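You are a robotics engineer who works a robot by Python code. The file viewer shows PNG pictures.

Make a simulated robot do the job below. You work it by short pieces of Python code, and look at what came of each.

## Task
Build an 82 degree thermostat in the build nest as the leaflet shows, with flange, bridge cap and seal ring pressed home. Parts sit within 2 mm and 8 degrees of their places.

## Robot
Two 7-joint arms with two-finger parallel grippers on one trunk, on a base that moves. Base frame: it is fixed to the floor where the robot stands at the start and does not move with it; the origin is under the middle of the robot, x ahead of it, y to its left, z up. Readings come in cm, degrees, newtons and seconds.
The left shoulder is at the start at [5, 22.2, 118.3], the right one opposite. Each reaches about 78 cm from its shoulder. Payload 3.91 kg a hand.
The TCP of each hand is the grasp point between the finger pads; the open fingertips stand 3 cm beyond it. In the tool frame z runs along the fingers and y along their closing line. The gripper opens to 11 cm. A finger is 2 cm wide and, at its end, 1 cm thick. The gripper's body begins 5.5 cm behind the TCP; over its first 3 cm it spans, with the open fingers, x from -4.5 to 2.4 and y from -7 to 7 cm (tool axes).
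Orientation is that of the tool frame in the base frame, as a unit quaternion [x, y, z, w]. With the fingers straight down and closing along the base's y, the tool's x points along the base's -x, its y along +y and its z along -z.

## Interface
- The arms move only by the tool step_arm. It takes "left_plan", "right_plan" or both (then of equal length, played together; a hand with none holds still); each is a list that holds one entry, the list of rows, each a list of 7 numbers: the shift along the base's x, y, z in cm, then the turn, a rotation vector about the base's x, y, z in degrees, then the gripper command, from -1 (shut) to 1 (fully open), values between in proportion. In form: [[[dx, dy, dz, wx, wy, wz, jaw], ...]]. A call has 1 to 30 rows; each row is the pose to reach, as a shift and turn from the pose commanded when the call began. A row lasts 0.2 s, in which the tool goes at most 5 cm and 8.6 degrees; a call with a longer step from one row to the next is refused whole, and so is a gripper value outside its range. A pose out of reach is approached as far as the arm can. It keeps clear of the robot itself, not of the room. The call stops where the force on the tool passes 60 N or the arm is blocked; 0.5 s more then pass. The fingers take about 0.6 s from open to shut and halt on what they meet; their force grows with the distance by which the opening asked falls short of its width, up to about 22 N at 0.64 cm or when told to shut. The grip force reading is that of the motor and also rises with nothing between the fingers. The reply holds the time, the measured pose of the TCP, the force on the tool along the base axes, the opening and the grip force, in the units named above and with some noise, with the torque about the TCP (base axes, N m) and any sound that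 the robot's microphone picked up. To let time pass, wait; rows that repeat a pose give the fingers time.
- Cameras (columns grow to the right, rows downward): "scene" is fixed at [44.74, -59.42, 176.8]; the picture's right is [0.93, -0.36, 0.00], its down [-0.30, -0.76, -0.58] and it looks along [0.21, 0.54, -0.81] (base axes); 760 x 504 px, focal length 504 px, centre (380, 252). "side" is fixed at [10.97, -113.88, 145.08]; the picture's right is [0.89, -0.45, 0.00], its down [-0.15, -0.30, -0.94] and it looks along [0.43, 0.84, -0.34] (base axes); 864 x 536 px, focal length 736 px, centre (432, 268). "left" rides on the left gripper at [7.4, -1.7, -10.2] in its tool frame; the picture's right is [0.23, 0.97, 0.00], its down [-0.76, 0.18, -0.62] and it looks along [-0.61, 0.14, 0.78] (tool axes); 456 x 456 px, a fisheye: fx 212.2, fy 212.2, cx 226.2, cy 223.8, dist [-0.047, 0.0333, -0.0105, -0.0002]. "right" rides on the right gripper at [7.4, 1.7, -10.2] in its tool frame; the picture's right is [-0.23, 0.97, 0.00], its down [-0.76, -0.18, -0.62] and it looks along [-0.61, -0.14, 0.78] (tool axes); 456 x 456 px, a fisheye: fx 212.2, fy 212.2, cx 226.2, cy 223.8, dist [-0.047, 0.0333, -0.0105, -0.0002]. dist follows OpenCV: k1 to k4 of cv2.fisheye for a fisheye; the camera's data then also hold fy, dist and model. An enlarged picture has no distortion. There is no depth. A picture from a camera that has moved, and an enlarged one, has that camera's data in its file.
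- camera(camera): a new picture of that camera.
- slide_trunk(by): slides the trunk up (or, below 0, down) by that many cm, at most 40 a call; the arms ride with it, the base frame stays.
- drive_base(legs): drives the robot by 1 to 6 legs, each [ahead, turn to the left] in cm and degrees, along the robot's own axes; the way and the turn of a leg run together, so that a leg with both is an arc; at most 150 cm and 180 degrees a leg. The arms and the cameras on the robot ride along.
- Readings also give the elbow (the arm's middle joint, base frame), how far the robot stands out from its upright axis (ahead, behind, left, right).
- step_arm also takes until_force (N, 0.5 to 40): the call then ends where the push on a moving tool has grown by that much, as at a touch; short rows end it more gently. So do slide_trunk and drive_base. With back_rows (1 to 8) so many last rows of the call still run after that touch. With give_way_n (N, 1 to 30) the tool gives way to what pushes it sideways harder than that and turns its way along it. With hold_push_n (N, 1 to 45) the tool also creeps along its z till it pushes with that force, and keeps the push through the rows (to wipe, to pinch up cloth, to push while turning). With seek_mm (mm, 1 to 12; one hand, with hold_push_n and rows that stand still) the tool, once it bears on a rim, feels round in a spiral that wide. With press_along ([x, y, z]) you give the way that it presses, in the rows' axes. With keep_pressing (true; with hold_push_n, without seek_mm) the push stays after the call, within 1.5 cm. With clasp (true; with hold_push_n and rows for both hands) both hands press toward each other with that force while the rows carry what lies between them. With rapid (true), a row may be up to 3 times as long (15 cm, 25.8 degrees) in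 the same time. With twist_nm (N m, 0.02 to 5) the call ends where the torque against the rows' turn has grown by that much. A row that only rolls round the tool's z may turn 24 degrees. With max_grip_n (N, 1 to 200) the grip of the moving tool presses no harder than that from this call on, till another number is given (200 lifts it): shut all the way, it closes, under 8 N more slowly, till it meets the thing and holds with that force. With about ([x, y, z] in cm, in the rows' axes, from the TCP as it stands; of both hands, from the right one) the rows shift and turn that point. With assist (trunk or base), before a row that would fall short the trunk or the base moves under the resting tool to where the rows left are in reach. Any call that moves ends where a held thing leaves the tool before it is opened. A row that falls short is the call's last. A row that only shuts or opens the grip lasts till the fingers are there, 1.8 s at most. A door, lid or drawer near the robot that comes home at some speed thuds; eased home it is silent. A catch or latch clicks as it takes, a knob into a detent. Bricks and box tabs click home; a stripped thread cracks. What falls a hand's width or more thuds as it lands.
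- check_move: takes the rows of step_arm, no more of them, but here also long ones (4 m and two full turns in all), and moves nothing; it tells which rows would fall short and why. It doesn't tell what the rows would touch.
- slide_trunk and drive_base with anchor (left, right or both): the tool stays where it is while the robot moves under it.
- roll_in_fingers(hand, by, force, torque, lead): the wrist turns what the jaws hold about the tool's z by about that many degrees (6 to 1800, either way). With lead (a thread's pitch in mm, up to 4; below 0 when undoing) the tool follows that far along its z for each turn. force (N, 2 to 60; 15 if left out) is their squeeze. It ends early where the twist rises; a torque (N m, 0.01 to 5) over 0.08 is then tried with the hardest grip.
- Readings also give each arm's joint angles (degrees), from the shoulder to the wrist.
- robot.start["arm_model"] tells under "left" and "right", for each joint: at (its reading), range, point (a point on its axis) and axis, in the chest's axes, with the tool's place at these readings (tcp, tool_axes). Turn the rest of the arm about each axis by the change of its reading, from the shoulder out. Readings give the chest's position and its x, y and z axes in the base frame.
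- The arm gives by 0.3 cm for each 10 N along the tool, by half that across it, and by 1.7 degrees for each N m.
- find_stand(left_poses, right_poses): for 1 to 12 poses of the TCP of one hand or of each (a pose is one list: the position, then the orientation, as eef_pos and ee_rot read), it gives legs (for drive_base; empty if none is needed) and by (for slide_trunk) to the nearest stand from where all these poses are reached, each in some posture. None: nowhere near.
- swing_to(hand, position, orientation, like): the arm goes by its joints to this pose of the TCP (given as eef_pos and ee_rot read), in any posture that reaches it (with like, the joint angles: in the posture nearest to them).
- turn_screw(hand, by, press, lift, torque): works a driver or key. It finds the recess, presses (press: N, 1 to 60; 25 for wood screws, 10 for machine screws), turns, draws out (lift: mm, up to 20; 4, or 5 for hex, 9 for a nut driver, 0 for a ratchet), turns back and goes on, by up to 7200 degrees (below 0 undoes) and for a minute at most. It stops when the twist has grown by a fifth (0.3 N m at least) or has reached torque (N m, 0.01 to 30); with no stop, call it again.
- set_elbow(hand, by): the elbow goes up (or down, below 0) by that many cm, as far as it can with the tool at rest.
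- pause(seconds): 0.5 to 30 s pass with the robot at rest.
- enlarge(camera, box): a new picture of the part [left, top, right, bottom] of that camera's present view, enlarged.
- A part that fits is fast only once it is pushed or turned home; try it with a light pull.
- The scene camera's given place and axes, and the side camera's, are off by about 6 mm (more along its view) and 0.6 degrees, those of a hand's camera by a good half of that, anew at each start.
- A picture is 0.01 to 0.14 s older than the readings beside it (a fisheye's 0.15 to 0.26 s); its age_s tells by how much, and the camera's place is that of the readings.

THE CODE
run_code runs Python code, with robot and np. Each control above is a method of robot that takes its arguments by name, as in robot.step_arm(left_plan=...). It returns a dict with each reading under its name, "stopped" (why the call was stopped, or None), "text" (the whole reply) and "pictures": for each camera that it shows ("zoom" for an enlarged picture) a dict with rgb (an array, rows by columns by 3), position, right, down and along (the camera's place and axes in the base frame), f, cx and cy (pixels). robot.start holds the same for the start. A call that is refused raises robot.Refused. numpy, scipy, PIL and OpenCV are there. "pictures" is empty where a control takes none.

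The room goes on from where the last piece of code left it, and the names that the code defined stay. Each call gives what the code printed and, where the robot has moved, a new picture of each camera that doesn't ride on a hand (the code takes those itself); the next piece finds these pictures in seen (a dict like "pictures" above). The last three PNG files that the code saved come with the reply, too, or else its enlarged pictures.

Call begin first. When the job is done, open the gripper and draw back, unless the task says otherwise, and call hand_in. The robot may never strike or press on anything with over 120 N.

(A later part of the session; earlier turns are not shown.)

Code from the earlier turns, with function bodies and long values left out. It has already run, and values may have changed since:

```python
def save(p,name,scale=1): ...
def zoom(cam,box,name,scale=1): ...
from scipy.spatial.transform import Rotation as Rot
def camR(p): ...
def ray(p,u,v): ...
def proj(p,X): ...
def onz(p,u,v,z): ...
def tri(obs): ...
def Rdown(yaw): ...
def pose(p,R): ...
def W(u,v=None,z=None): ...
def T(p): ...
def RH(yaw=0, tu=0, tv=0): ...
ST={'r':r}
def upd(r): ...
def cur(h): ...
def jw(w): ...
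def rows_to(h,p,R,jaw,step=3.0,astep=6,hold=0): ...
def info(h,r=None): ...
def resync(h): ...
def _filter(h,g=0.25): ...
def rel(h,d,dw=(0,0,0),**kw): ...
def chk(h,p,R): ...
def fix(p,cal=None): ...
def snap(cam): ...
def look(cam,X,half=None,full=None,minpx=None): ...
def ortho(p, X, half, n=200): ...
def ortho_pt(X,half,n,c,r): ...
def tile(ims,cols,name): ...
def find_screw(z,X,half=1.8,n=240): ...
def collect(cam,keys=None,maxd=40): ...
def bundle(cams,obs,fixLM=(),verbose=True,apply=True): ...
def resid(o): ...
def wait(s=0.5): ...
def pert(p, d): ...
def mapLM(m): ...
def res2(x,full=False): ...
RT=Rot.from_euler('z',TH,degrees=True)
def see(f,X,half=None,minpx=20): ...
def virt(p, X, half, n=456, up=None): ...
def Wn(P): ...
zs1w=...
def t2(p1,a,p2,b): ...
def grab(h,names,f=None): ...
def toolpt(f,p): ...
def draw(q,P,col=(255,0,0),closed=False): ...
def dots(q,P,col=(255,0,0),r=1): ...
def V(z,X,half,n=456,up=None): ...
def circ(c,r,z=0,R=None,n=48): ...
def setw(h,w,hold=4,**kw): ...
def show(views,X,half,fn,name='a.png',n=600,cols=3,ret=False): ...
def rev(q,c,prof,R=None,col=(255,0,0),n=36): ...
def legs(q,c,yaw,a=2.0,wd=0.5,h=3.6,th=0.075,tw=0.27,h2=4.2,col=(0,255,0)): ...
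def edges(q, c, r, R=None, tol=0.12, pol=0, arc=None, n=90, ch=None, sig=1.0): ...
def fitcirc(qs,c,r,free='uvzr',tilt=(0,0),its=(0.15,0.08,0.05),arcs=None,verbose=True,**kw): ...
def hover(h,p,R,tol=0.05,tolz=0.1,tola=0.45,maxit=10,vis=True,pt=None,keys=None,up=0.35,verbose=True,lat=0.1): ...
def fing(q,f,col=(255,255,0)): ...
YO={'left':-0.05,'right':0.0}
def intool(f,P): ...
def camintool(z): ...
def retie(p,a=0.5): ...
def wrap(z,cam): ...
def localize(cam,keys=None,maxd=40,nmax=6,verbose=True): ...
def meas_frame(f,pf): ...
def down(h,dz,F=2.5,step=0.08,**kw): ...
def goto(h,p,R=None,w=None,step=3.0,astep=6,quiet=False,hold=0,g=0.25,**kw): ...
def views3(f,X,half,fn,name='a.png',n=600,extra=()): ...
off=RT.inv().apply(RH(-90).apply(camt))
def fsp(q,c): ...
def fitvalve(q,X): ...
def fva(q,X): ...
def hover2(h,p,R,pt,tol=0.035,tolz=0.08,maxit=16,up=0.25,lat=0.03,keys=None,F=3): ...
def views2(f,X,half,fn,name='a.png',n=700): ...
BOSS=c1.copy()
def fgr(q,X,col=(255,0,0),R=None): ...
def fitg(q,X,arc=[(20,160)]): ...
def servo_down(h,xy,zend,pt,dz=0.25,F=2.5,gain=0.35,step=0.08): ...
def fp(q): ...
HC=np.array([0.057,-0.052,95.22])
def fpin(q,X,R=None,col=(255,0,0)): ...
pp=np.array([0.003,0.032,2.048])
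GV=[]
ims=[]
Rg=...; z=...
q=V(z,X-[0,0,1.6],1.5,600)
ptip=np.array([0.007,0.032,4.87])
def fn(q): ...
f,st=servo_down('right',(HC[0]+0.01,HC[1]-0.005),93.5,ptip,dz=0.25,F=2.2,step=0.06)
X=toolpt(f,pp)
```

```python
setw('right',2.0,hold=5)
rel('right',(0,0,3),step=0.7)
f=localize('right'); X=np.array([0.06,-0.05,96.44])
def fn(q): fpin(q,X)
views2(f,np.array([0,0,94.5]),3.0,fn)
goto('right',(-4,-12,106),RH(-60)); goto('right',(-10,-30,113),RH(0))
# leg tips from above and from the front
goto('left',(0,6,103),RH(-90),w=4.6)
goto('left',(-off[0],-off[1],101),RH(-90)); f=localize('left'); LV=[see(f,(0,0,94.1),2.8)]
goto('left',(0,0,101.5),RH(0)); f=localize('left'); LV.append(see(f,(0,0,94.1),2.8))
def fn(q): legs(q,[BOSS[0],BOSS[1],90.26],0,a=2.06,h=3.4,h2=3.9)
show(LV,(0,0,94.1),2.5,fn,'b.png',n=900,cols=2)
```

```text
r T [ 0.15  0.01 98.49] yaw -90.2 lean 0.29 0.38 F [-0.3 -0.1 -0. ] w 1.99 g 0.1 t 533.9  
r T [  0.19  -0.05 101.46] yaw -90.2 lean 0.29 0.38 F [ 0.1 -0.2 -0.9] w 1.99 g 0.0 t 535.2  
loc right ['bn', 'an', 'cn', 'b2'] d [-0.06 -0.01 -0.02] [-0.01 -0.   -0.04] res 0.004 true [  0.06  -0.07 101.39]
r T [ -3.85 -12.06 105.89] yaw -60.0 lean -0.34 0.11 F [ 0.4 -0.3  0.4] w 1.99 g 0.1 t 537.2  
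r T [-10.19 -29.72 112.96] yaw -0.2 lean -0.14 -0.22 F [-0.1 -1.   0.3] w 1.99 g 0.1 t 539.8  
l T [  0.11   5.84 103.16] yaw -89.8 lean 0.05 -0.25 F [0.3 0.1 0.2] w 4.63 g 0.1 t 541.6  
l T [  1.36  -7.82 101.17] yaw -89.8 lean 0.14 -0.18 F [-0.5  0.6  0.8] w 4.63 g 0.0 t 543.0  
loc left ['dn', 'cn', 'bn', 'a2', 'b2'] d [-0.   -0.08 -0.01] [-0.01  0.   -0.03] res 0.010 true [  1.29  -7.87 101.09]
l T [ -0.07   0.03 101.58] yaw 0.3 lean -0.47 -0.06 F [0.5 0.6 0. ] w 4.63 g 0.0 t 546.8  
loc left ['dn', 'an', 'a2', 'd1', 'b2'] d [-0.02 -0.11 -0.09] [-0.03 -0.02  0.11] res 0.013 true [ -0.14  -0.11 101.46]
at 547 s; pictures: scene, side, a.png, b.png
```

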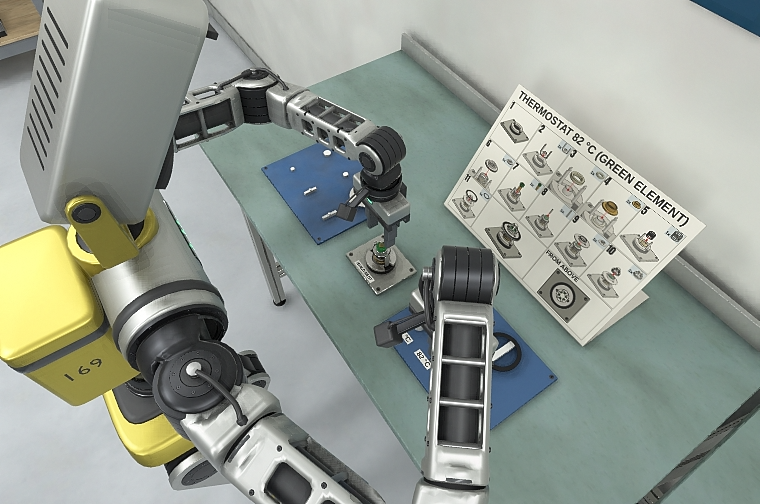

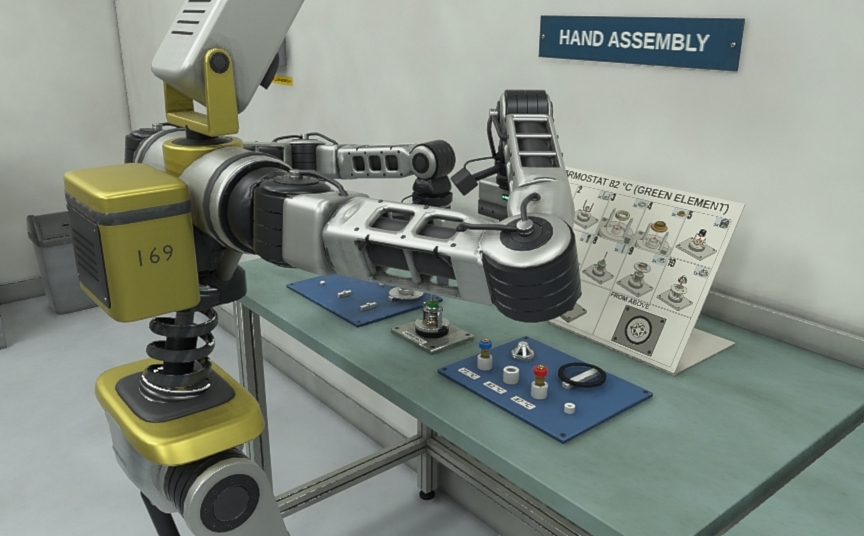

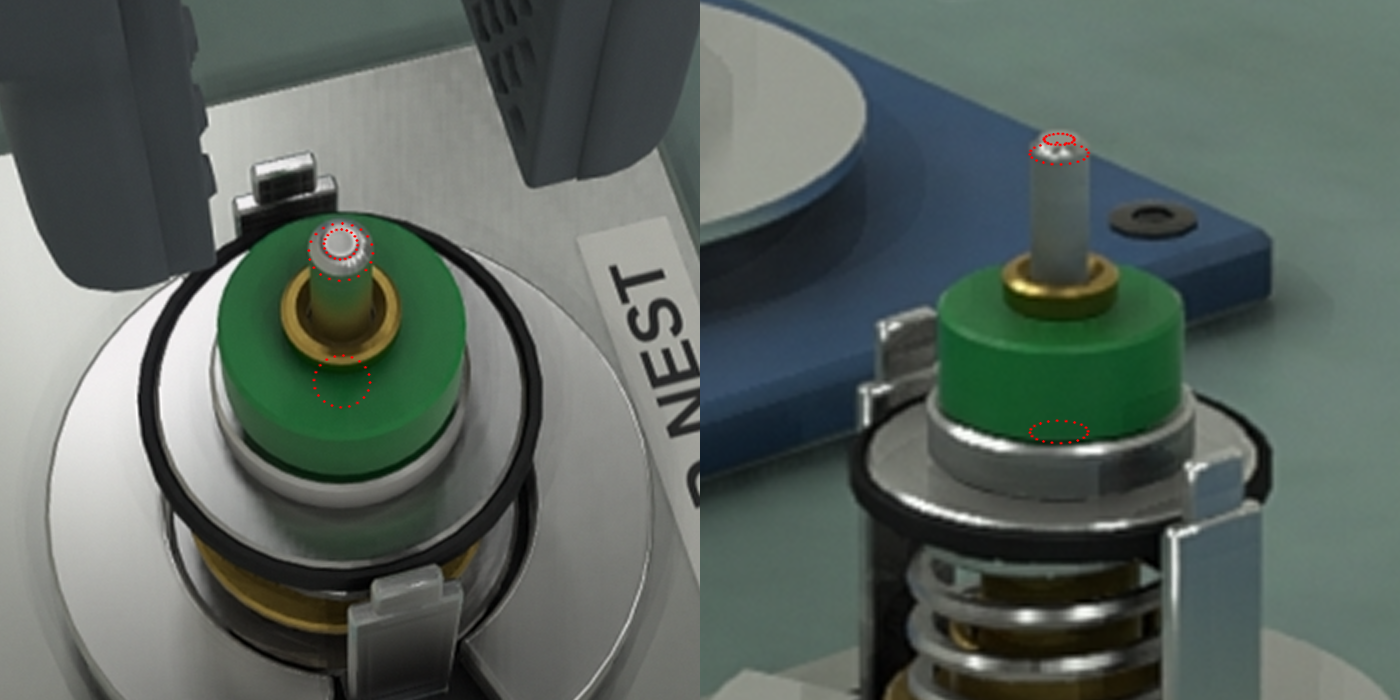

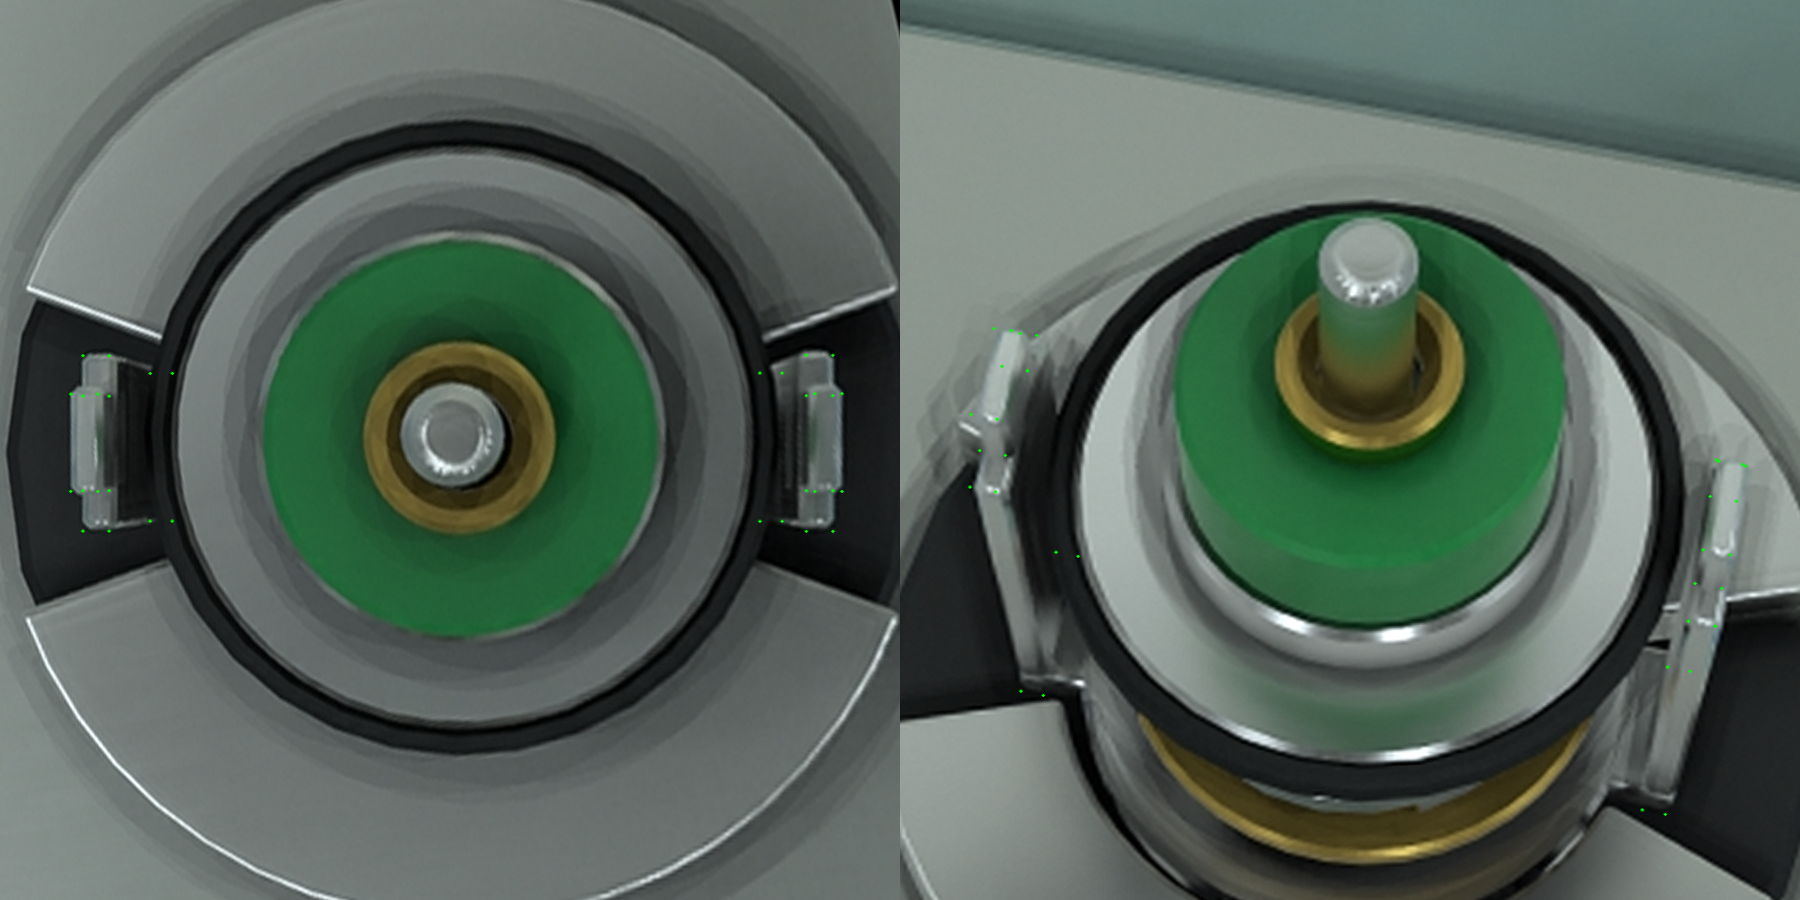

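```python
TAB=np.array([0.055,-0.032,94.17])
FL=np.array([6.9,16.65,89.9])
goto('left',(2,6,102),RH(-60),w=5)
goto('left',(FL[0]-off[0],FL[1]-off[1],99.5),RH(-90)); f=localize('left'); FLV=[see(f,FL,3.9)]; zt=see(f,FL,2.7)
goto('left',(FL[0],FL[1],97),RH(-90),w=7.5); f=localize('left'); FLV.append(see(f,FL,3.9))
goto('left',(FL[0],FL[1],97),RH(-20)); f=localize('left'); FLV.append(see(f,FL,3.9))
qs=[V(z,FL,3.8,600,up=[1,0,0] if i==0 else None) for i,z in enumerate(FLV)]
cf,rf,tf=fitcirc(qs,FL,3.4,free='uvzrab',pol=-1,ch=[1,1,0],its=(0.3,0.15,0.06,0.04))
q=V(zs1w,FL,3.8,600); rev(q,cf,[(rf,0),(1.6,0.95)])
qt=V(zt,FL,2.7,600,up=[1,0,0])
tile([x['vis'] for x in qs+[q,qt]],3,'a.png')
```

```text
l T [  2.04   6.07 101.96] yaw -60.1 lean -0.09 0.07 F [-0.9 -0.4 -0.2] w 5.02 g 0.0 t 550.1  
l T [ 8.2   9.06 99.45] yaw -90.2 lean 0.05 -0.25 F [1.5 0.5 0.6] w 5.02 g 0.1 t 551.6  
loc left ['c1', 'd1', 'an'] d [ 0.01 -0.02  0.01] [-0.   -0.   -0.04] res 0.007 true [ 8.11  9.   99.5 ]
l T [ 7.01 16.74 97.09] yaw -90.2 lean -0.02 -0.16 F [ 1.3 -0.3 -0.5] w 7.52 g 0.1 t 553.1  
loc left ['c1', 'd1'] d [-0.06 -0.03 -0.01] [-0.   -0.   -0.03] res 0.002 true [ 6.86 16.66 97.05]
l T [ 6.82 16.49 96.91] yaw -19.8 lean 0.08 -0.14 F [ 0.6  0.2 -0.5] w 7.52 g 0.1 t 556.3  
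loc left ['bn', 'c1', 'cn', 'b1', 'b2'] d [-0.   -0.05  0.09] [-0.01 -0.01  0.  ] res 0.009 true [ 6.79 16.45 96.97]
circle [ 7.034 16.744 89.859] r 3.497 tilt 0.1 -0.2 n 264 med 0.005
at 557 s; pictures: scene, side, a.png
```

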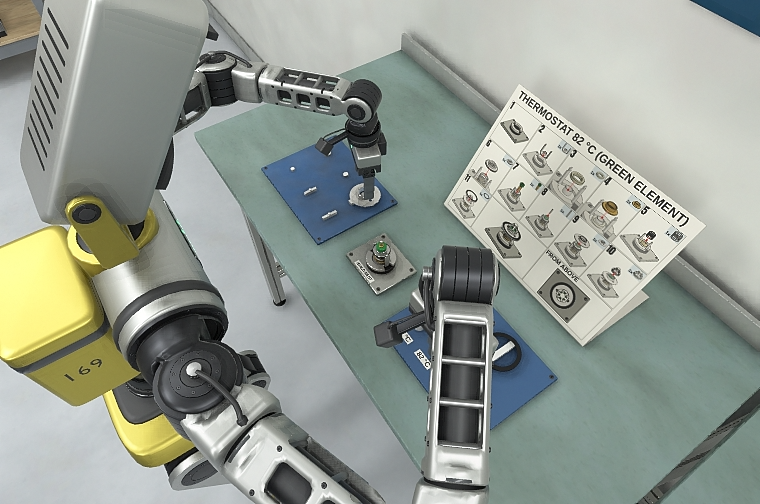

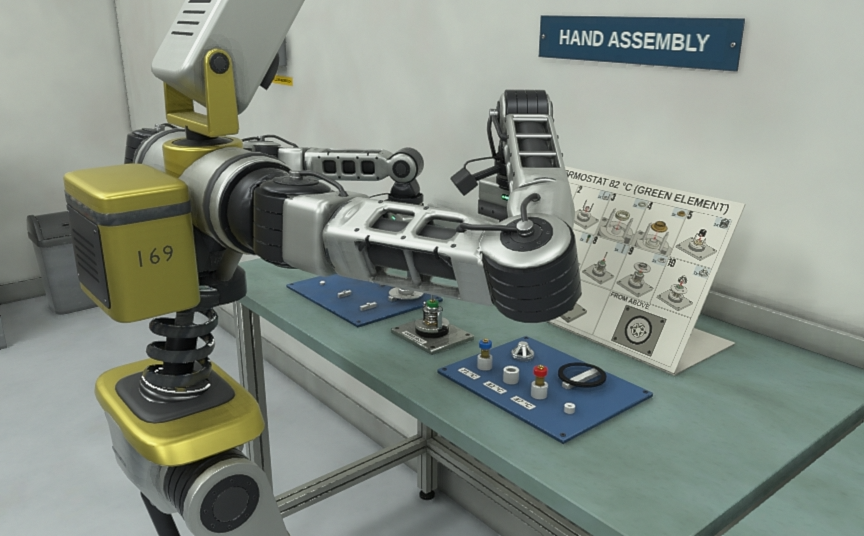

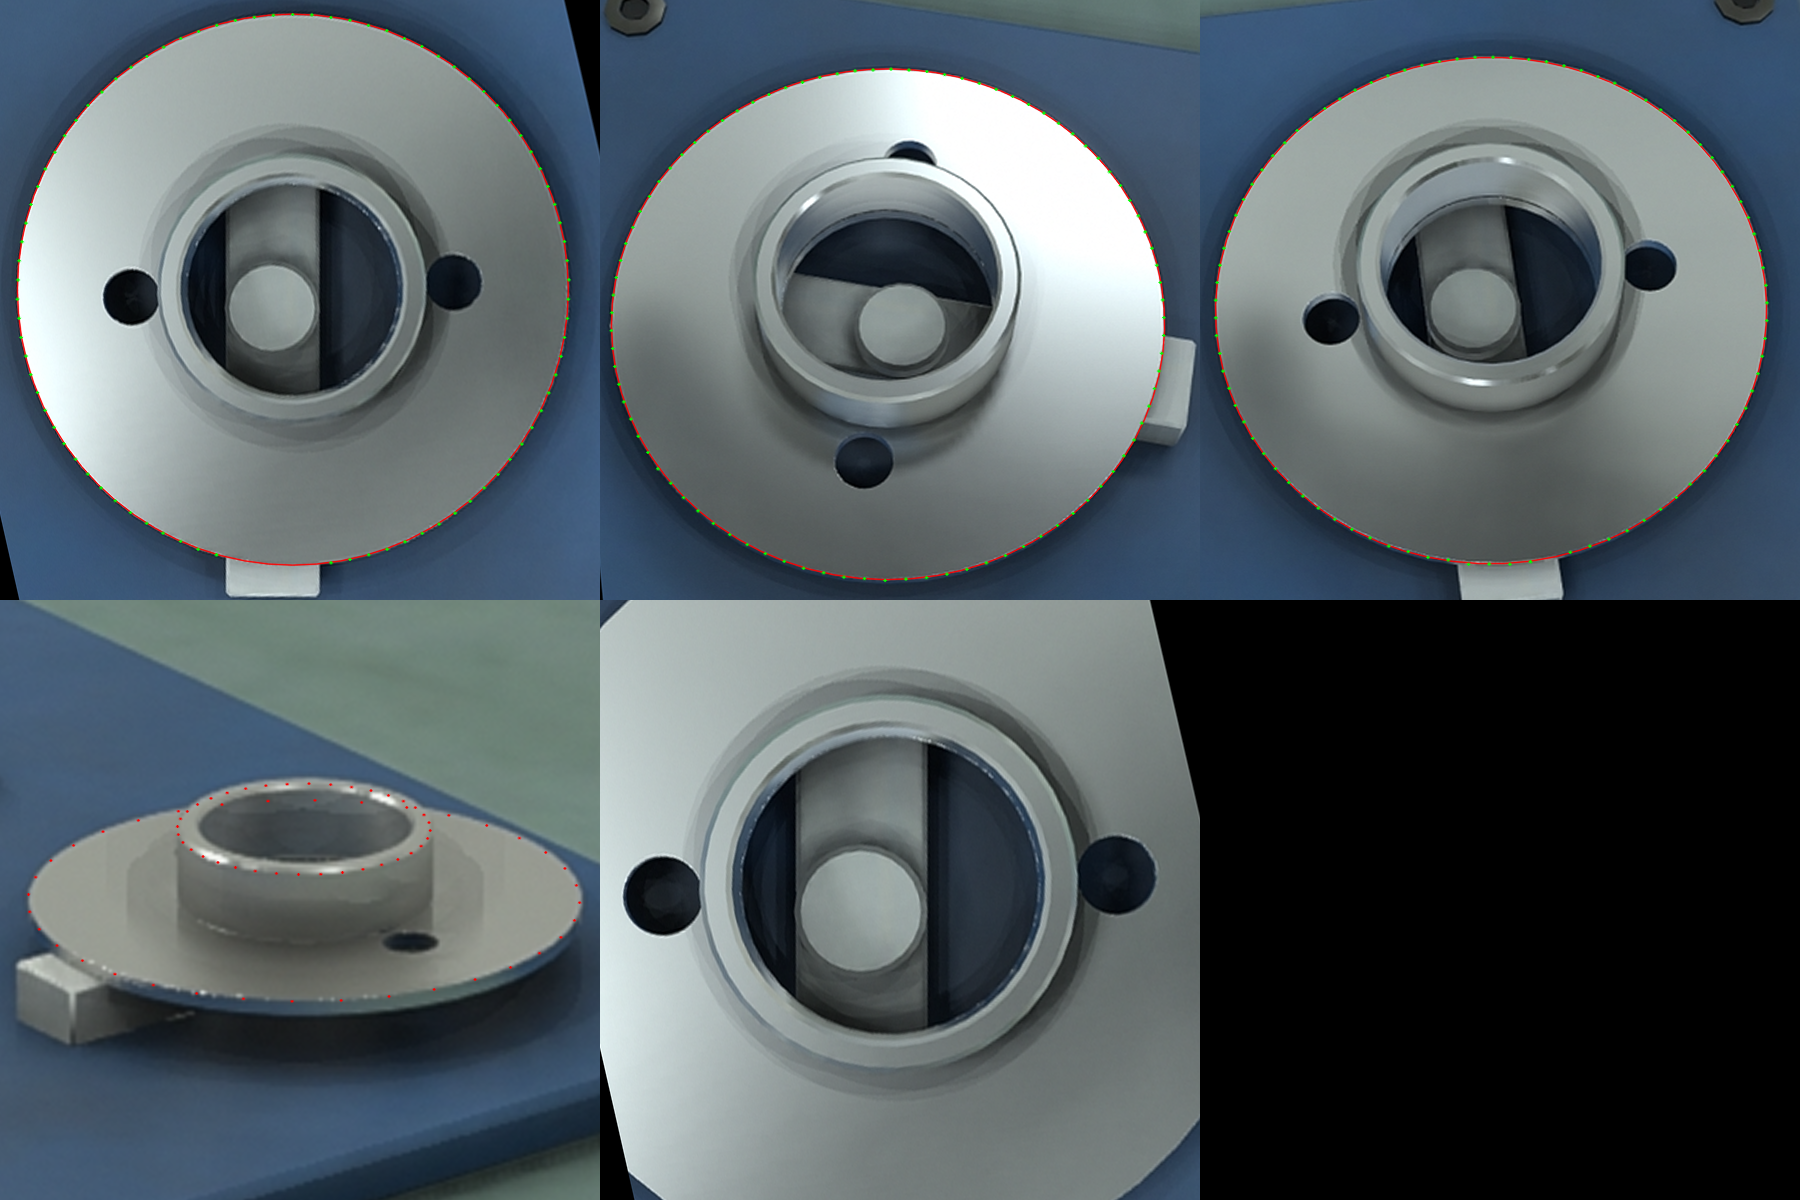

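```python
def holes(qs,c,yaw,z=None,which=(1,-1),arcs=None,R=None):
    out=[]
    for sg in which:
        p=np.array(c)+Rot.from_euler('z',yaw,degrees=True).apply([0,sg*2.055,0])
        out.append(fitcirc(qs,p,0.35,free='uv',pol=1,ch=[1,1,0],its=(0.12,0.06,0.03),arcs=None if arcs is None else [arcs[sg]]*len(qs),n=48)[0])
    return out
FL=np.array([cf[0],cf[1],89.88])
hA,hB=holes([qt],FL,2.6); d=hA-hB; FY=np.degrees(np.arctan2(-d[0],d[1])); print((hA+hB)/2,np.linalg.norm(d),FY)
Rf=RH(-90+FY)
goto('left',(FL[0],FL[1],96),Rf,w=4.2)
goto('left',(FL[0],FL[1],93.4),Rf,step=0.4,until_force=3)
f=hover('left',FL,Rf,pt=(0,YO['left'],3.16),tol=0.05,tolz=0.06,tola=0.3,maxit=20); print(f['n'])
setw('left',3.75); setw('left',0,hold=6,max_grip_n=200)
f=localize('left'); z=see(f,FL,3.9); q=V(z,FL,3.8,900)
c1,_,_=fitcirc([q],FL-[0,0,0.02],3.497,free='uv',pol=-1,ch=[1,1,0],its=(0.12,0.06,0.04),arcs=[[(65,115),(215,325)]])
hA,=holes([q],[c1[0],c1[1],FL[2]],FY,which=(1,)); d=hA-c1; print(np.degrees(np.arctan2(-d[0],d[1])),np.hypot(d[0],d[1]))
pfl=intool(f,[c1[0],c1[1],FL[2]]); phA=intool(f,hA); print(pfl,phA); tile([q['vis']],1,'a.png')
```

```text
circle [ 6.936 18.792 89.88 ] r 0.350 tilt 0.0 0.0 n 48 med 0.005
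circle [ 7.123 14.702 89.88 ] r 0.350 tilt 0.0 0.0 n 47 med 0.004
[ 7.029 16.747 89.88 ] 4.094367944237407 2.6252197803415225
l T [ 6.97 16.72 96.02] yaw -87.6 lean -0.15 0.18 F [-0.5  0.2  0.2] w 4.65 g 0.0 t 560.0  
l T [ 7.1  16.75 93.29] yaw -87.6 lean -0.15 0.18 F [0.5 0.7 0.4] w 4.22 g 0.1 t 561.7  
hover left tries 17 err [0.022 0.04  0.022] rot [ 0.23  0.15 -0.13] d [ 0.01 -0.09  0.05]
l T [ 7.11 16.85 92.93] yaw -87.6 lean 0.15 -0.18 F [0.  0.  0.4] w 4.22 g 0.1 t 593.4  
1
l T [ 7.11 16.85 92.93] yaw -87.6 lean 0.15 -0.18 F [-0.2  0.1 -0.1] w 3.77 g 0.1 t 594.6  
l T [ 7.11 16.85 92.92] yaw -87.6 lean 0.15 -0.18 F [ 0.1 -0.1  0. ] w 3.13 g 21.9 t 596.2  
loc left [] d [0. 0. 0.] [0. 0. 0.] res -1.000 true [ 7.03 16.86 93.  ]
circle [ 7.042 16.853 89.86 ] r 3.497 tilt 0.0 0.0 n 30 med 0.011
circle [ 6.954 18.911 89.88 ] r 0.350 tilt 0.0 0.0 n 35 med 0.002
2.4478810438560257 2.0600702106562476
[-0.019  0.014  3.121] [2.041 0.015 3.13 ]
at 597 s; pictures: scene, side, a.png
```

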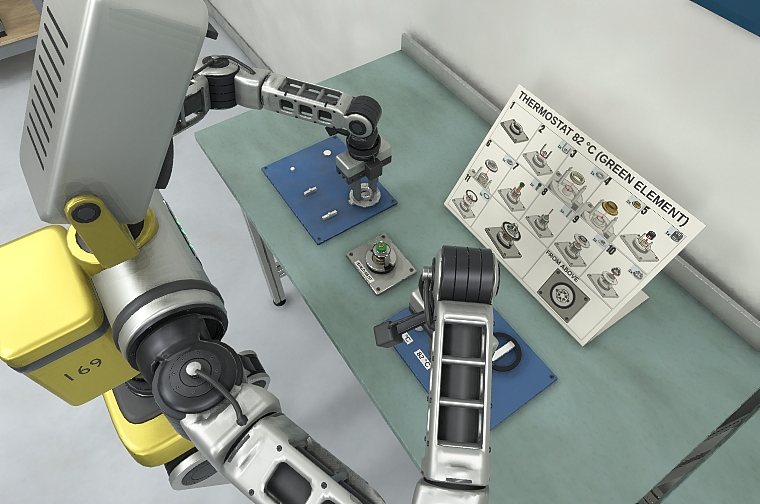

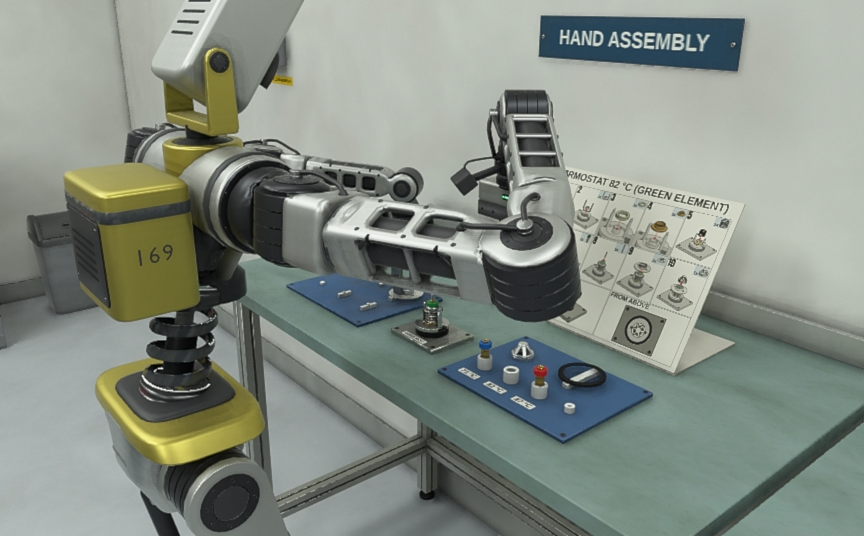

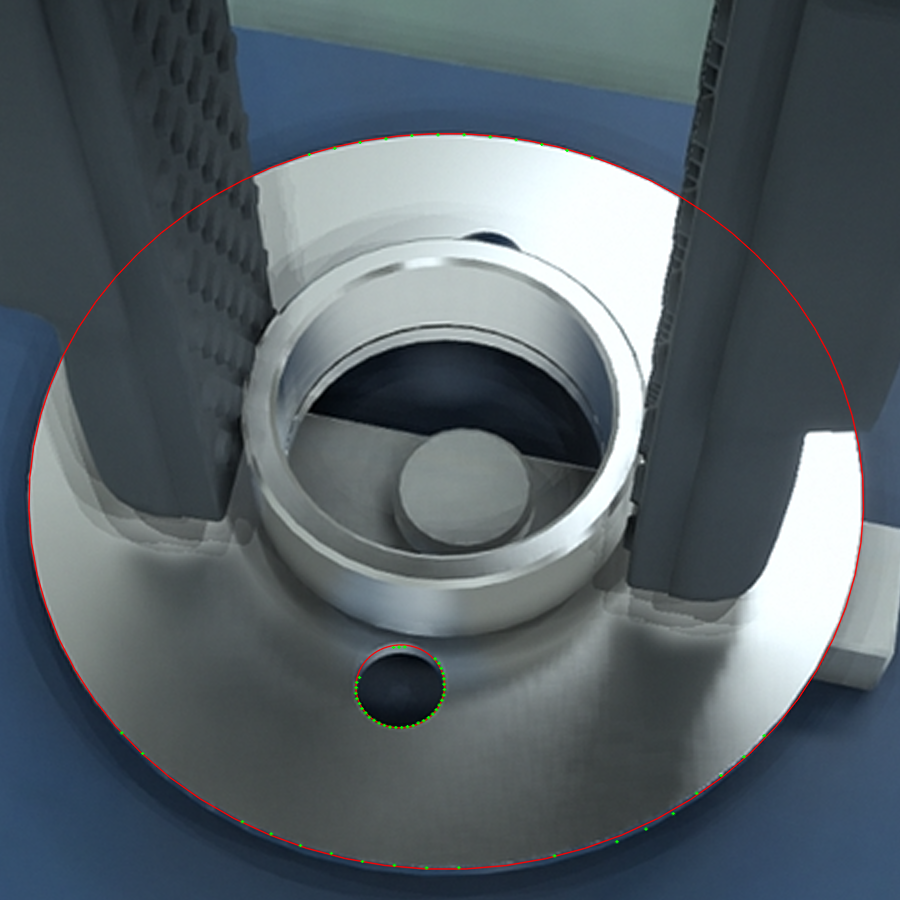

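```python
pfl=np.array([-0.05,0.02,3.18])
rel('left',(0,0,1.5),step=0.3); goto('left',(7,16.7,99),Rf,step=1.5)
goto('right',(-16,-22,118),RH(0))
goto('left',(0,9,97.5),RH(-90),step=1.5)
f=localize('left'); X=toolpt(f,pfl); z=see(f,X,3.9); zs=look('side',X)
qa=V(z,X,3.8,800); qb=V(zs,X,3.8,800)
c1,r1,t1=fitcirc([qa,qb],X,3.497,free='uvzab',pol=-1,ch=[1,0,0],its=(0.12,0.08,0.04),arcs=[[(65,115),(215,325)],[(150,182),(358,30)]]); print(intool(f,c1))
hA,=holes([qa],c1+[0,0,0.02],0,which=(1,)); print(intool(f,hA))
tile([qa['vis'],qb['vis']],2,'a.png')
```

```text
l T [ 7.17 16.87 94.47] yaw -87.6 lean -0.01 -0.16 F [-0.1  0.1 -0.3] w 3.13 g 21.8 t 598.0  
l T [ 6.97 16.43 98.86] yaw -87.6 lean 0.15 -0.18 F [-0.4  0.8 -0.7] w 3.13 g 22.2 t 599.1  
r T [-15.99 -22.19 118.01] yaw 0.1 lean -0.11 0.01 F [ 0.3  0.1 -0.1] w 1.99 g 0.1 t 600.4  
l T [ 0.02  8.86 97.46] yaw -89.7 lean -0.07 0.09 F [ 0.7  0.9 -0.4] w 3.13 g 21.9 t 602.1  
loc left ['d1', 'c1'] d [-0.07 -0.02  0.01] [-0.   -0.   -0.07] res 0.003 true [-0.12  8.87 97.52]
circle [-0.084  8.848 94.36 ] r 3.497 tilt 0.0 -0.3 n 57 med 0.005
[-0.023  0.031  3.161]
circle [-0.093 10.933 94.38 ] r 0.350 tilt 0.0 0.0 n 25 med 0.009
[2.062 0.032 3.141]
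at 603 s; pictures: scene, side, a.png
```

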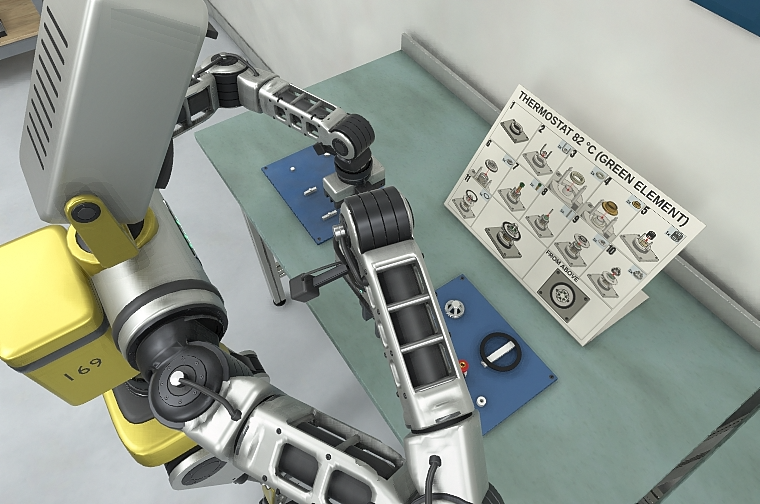

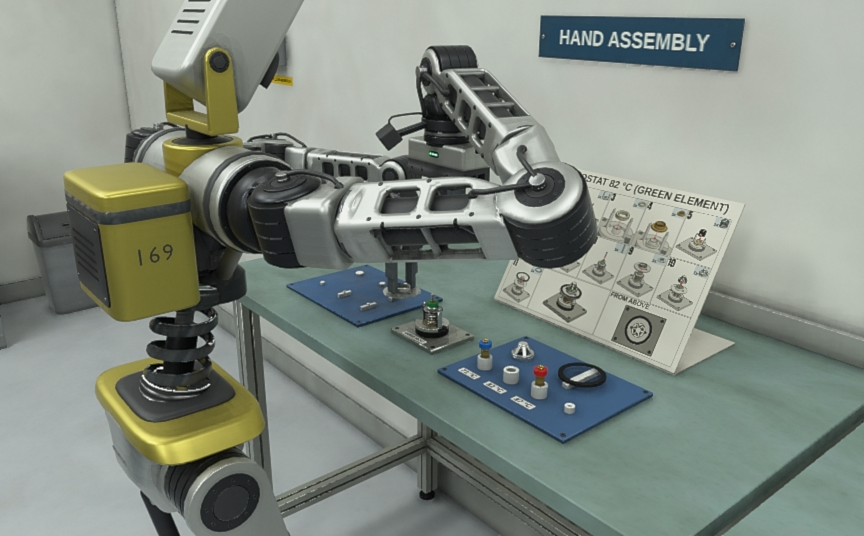

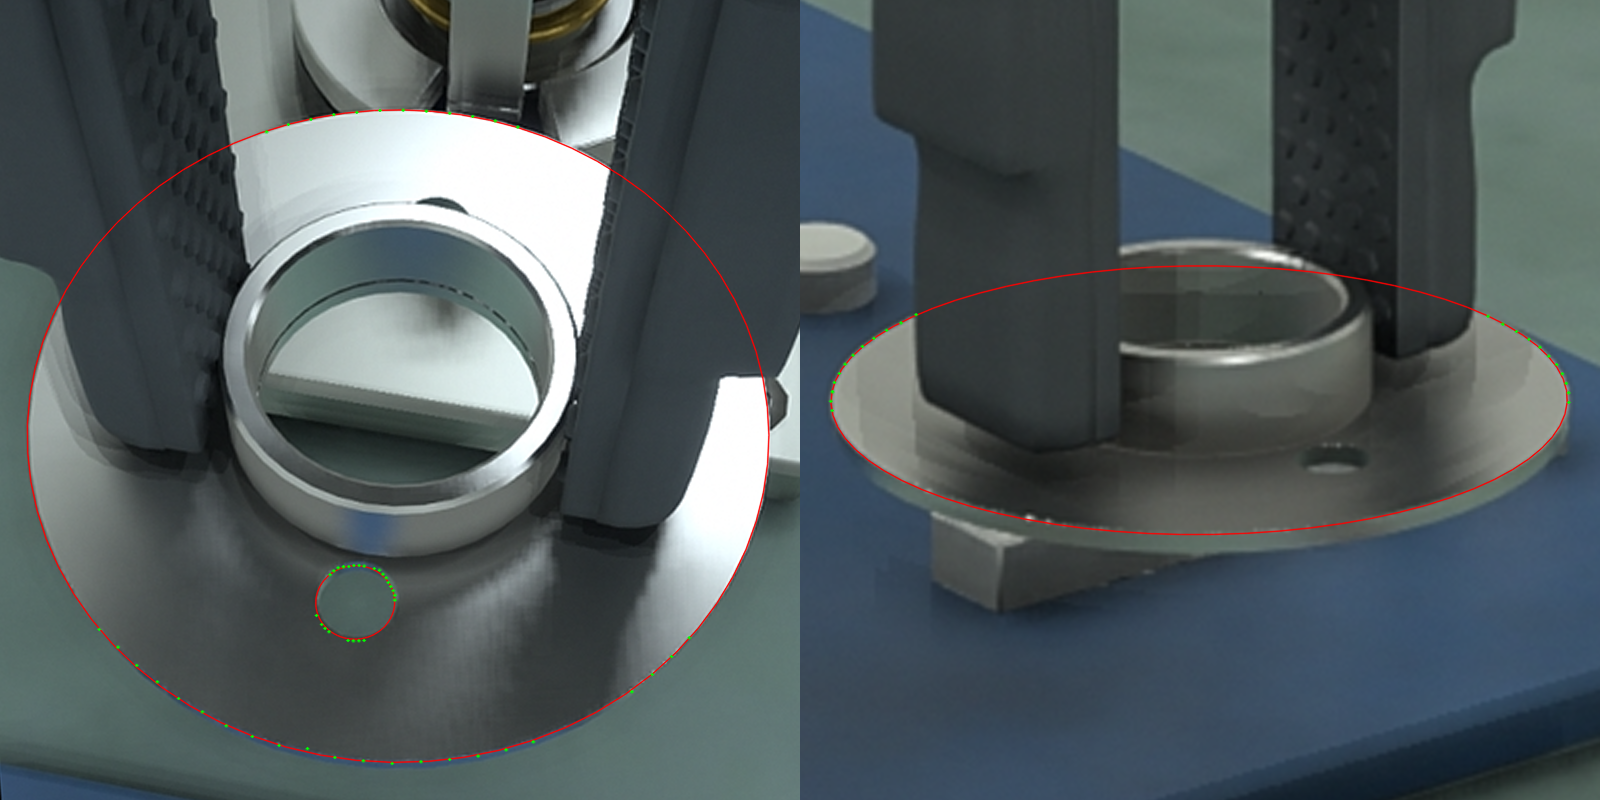

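```python
pfl=np.array([-0.025,0.025,3.15])
goto('left',(0,9,101.3),RH(-90),step=1.5)
goto('left',(TAB[0],TAB[1],101.3),RH(-90),step=1.5)
goto('left',(TAB[0],TAB[1],99.4),RH(-90),step=0.3,until_force=3)
f=hover('left',(TAB[0],TAB[1],95.7),RH(-90),pt=pfl,tol=0.08,tolz=0.15,tola=0.25,maxit=20,lat=0.06); print(f['n'])
f,st=servo_down('left',TAB[:2],94.75,pfl,dz=0.35)
assert not st
f=hover2('left',(TAB[0],TAB[1],94.55),None,pfl,tol=0.03,tolz=0.07,maxit=20)
X=toolpt(f,pfl)
def fn(q):
    rev(q,X,[(3.497,0)]); 
    for sg in(1,-1): rev(q,toolpt(f,pfl+[sg*2.055,0,0]),[(0.35,0)],n=16)
    legs(q,[TAB[0],TAB[1],90.26],0,a=2.055,h=3.4,h2=3.9,tw=0.295,th=0.09)
views2(f,X,3.7,fn,n=850)
```

```text
l T [ -0.04   9.08 101.29] yaw -89.7 lean 0.00 0.00 F [-0.4  0.3 -1.1] w 3.13 g 21.6 t 603.6  
l T [  0.15  -0.13 101.32] yaw -89.7 lean 0.00 0.00 F [-0.3 -0.3  0.1] w 3.13 g 22.1 t 605.4  
l T [ 0.01 -0.   99.49] yaw -90.1 lean 0.00 0.00 F [-0.2  0.2  0.5] w 3.13 g 22.4 t 607.2  
hover left tries 5 err [0.043 0.018 0.016] rot [ 0.1   0.01 -0.16] d [-0.01 -0.09  0.05]
l T [ 0.12  0.04 98.82] yaw -90.2 lean 0.00 0.00 F [-0.4 -0.1 -0.6] w 3.13 g 21.5 t 615.7  
3
    [ 0.044 -0.068 95.273] F [ 0.3 -0.2 -0.6] n 3  []
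    [ 0.048 -0.063 94.915] F [ 0.1 -0.3 -0.7] n 3  []
    [ 0.105  0.016 94.774] F [-0.2  0.1 -0.4] n 3  []
hover2 tries 2 err [-0.011 -0.013 -0.006] n 2
l T [ 0.11  0.12 97.8 ] yaw -90.2 lean 0.00 0.00 F [ 0.2  0.3 -0.5] w 3.13 g 22.6 t 625.1
at 625 s; pictures: scene, side, a.png
```

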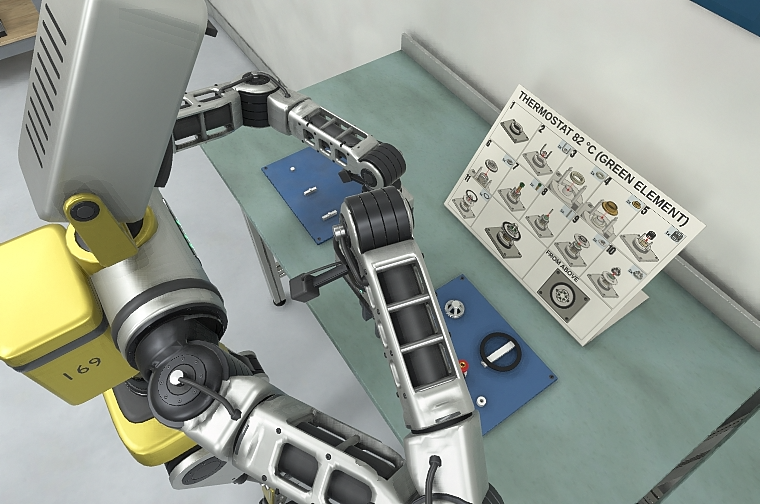

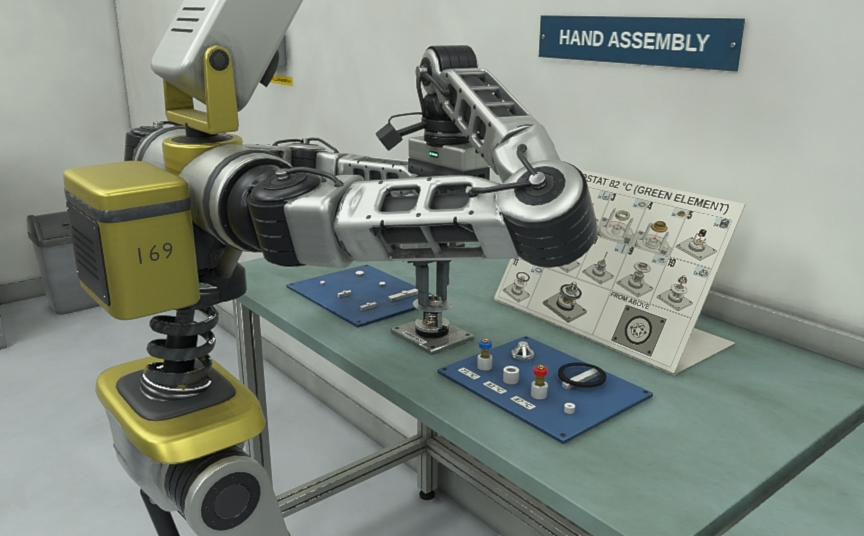

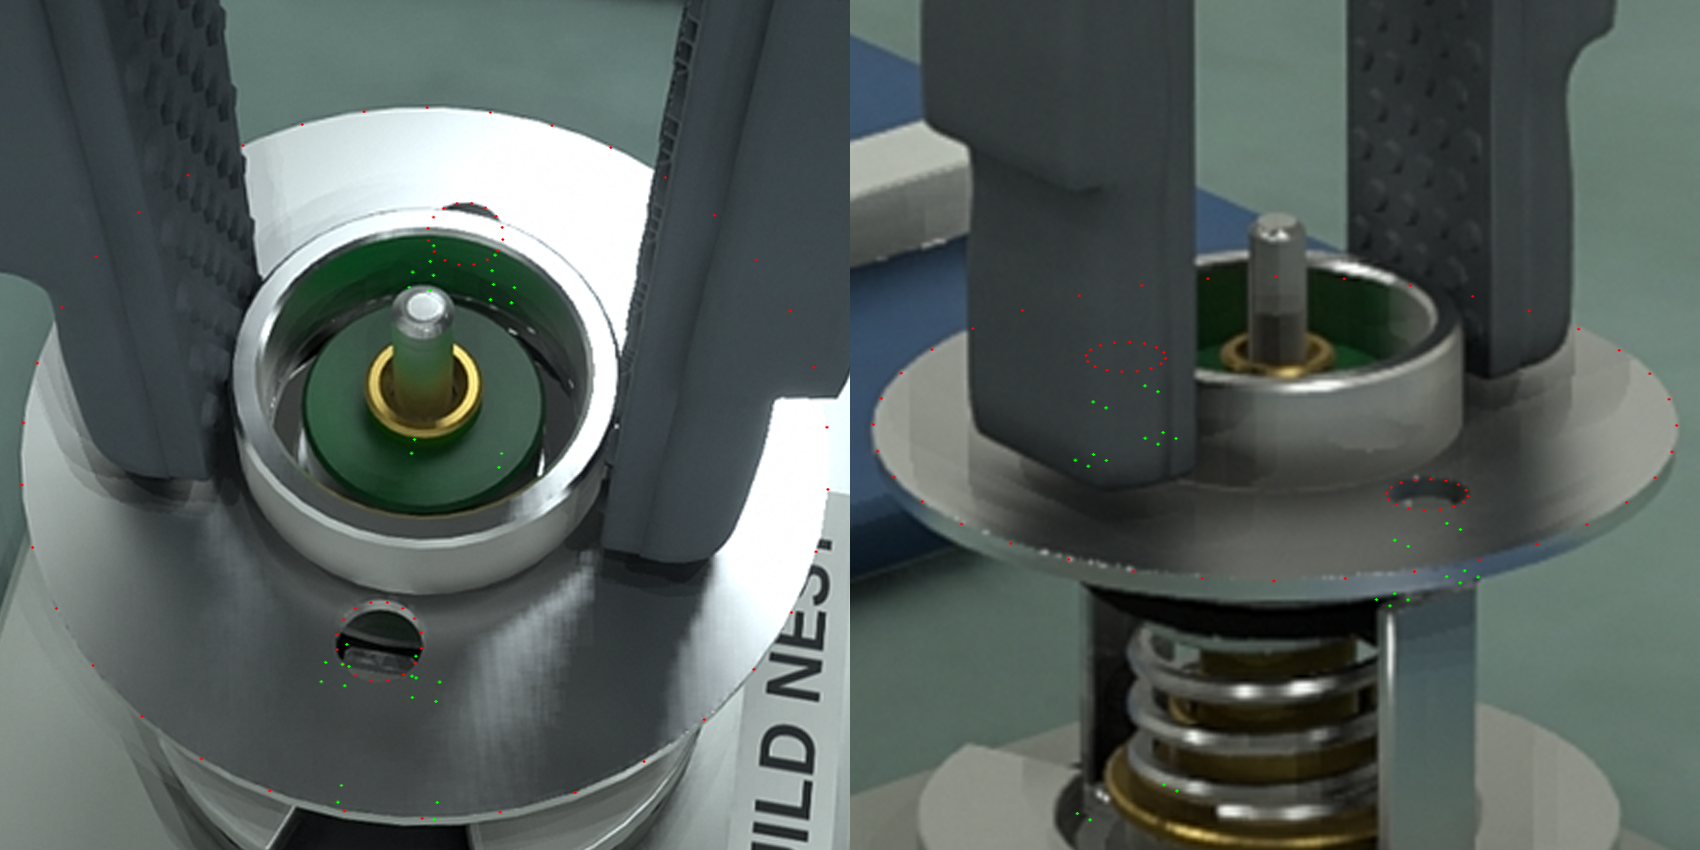

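```python
f,st=servo_down('left',TAB[:2],93.7,pfl,dz=0.3,F=3,step=0.06)
X=toolpt(f,pfl); print(X); print(ST['r']['left_moment'])
views2(f,X,3.7,fn,n=850)
```

```text
[ 0.042 -0.033 94.299] F [ 0.1 -0.3 -0.5] n 2  []
    [ 0.012 -0.101 93.882] F [ 0.3  0.5 -0.7] n 2  []
    [ 0.052 -0.034 93.819] F [-0.1 -0.4  1. ] n 2  []
    [ 0.046 -0.03  93.833] F [-0.  -0.1  2.2] n 2  []
    [ 0.046 -0.03  93.836] F [0.1 0.  0.5] n 2 STOP []
[ 0.046 -0.03  93.836]
[0.0, 0.03, -0.02]
at 634 s; pictures: scene, side, a.png
```

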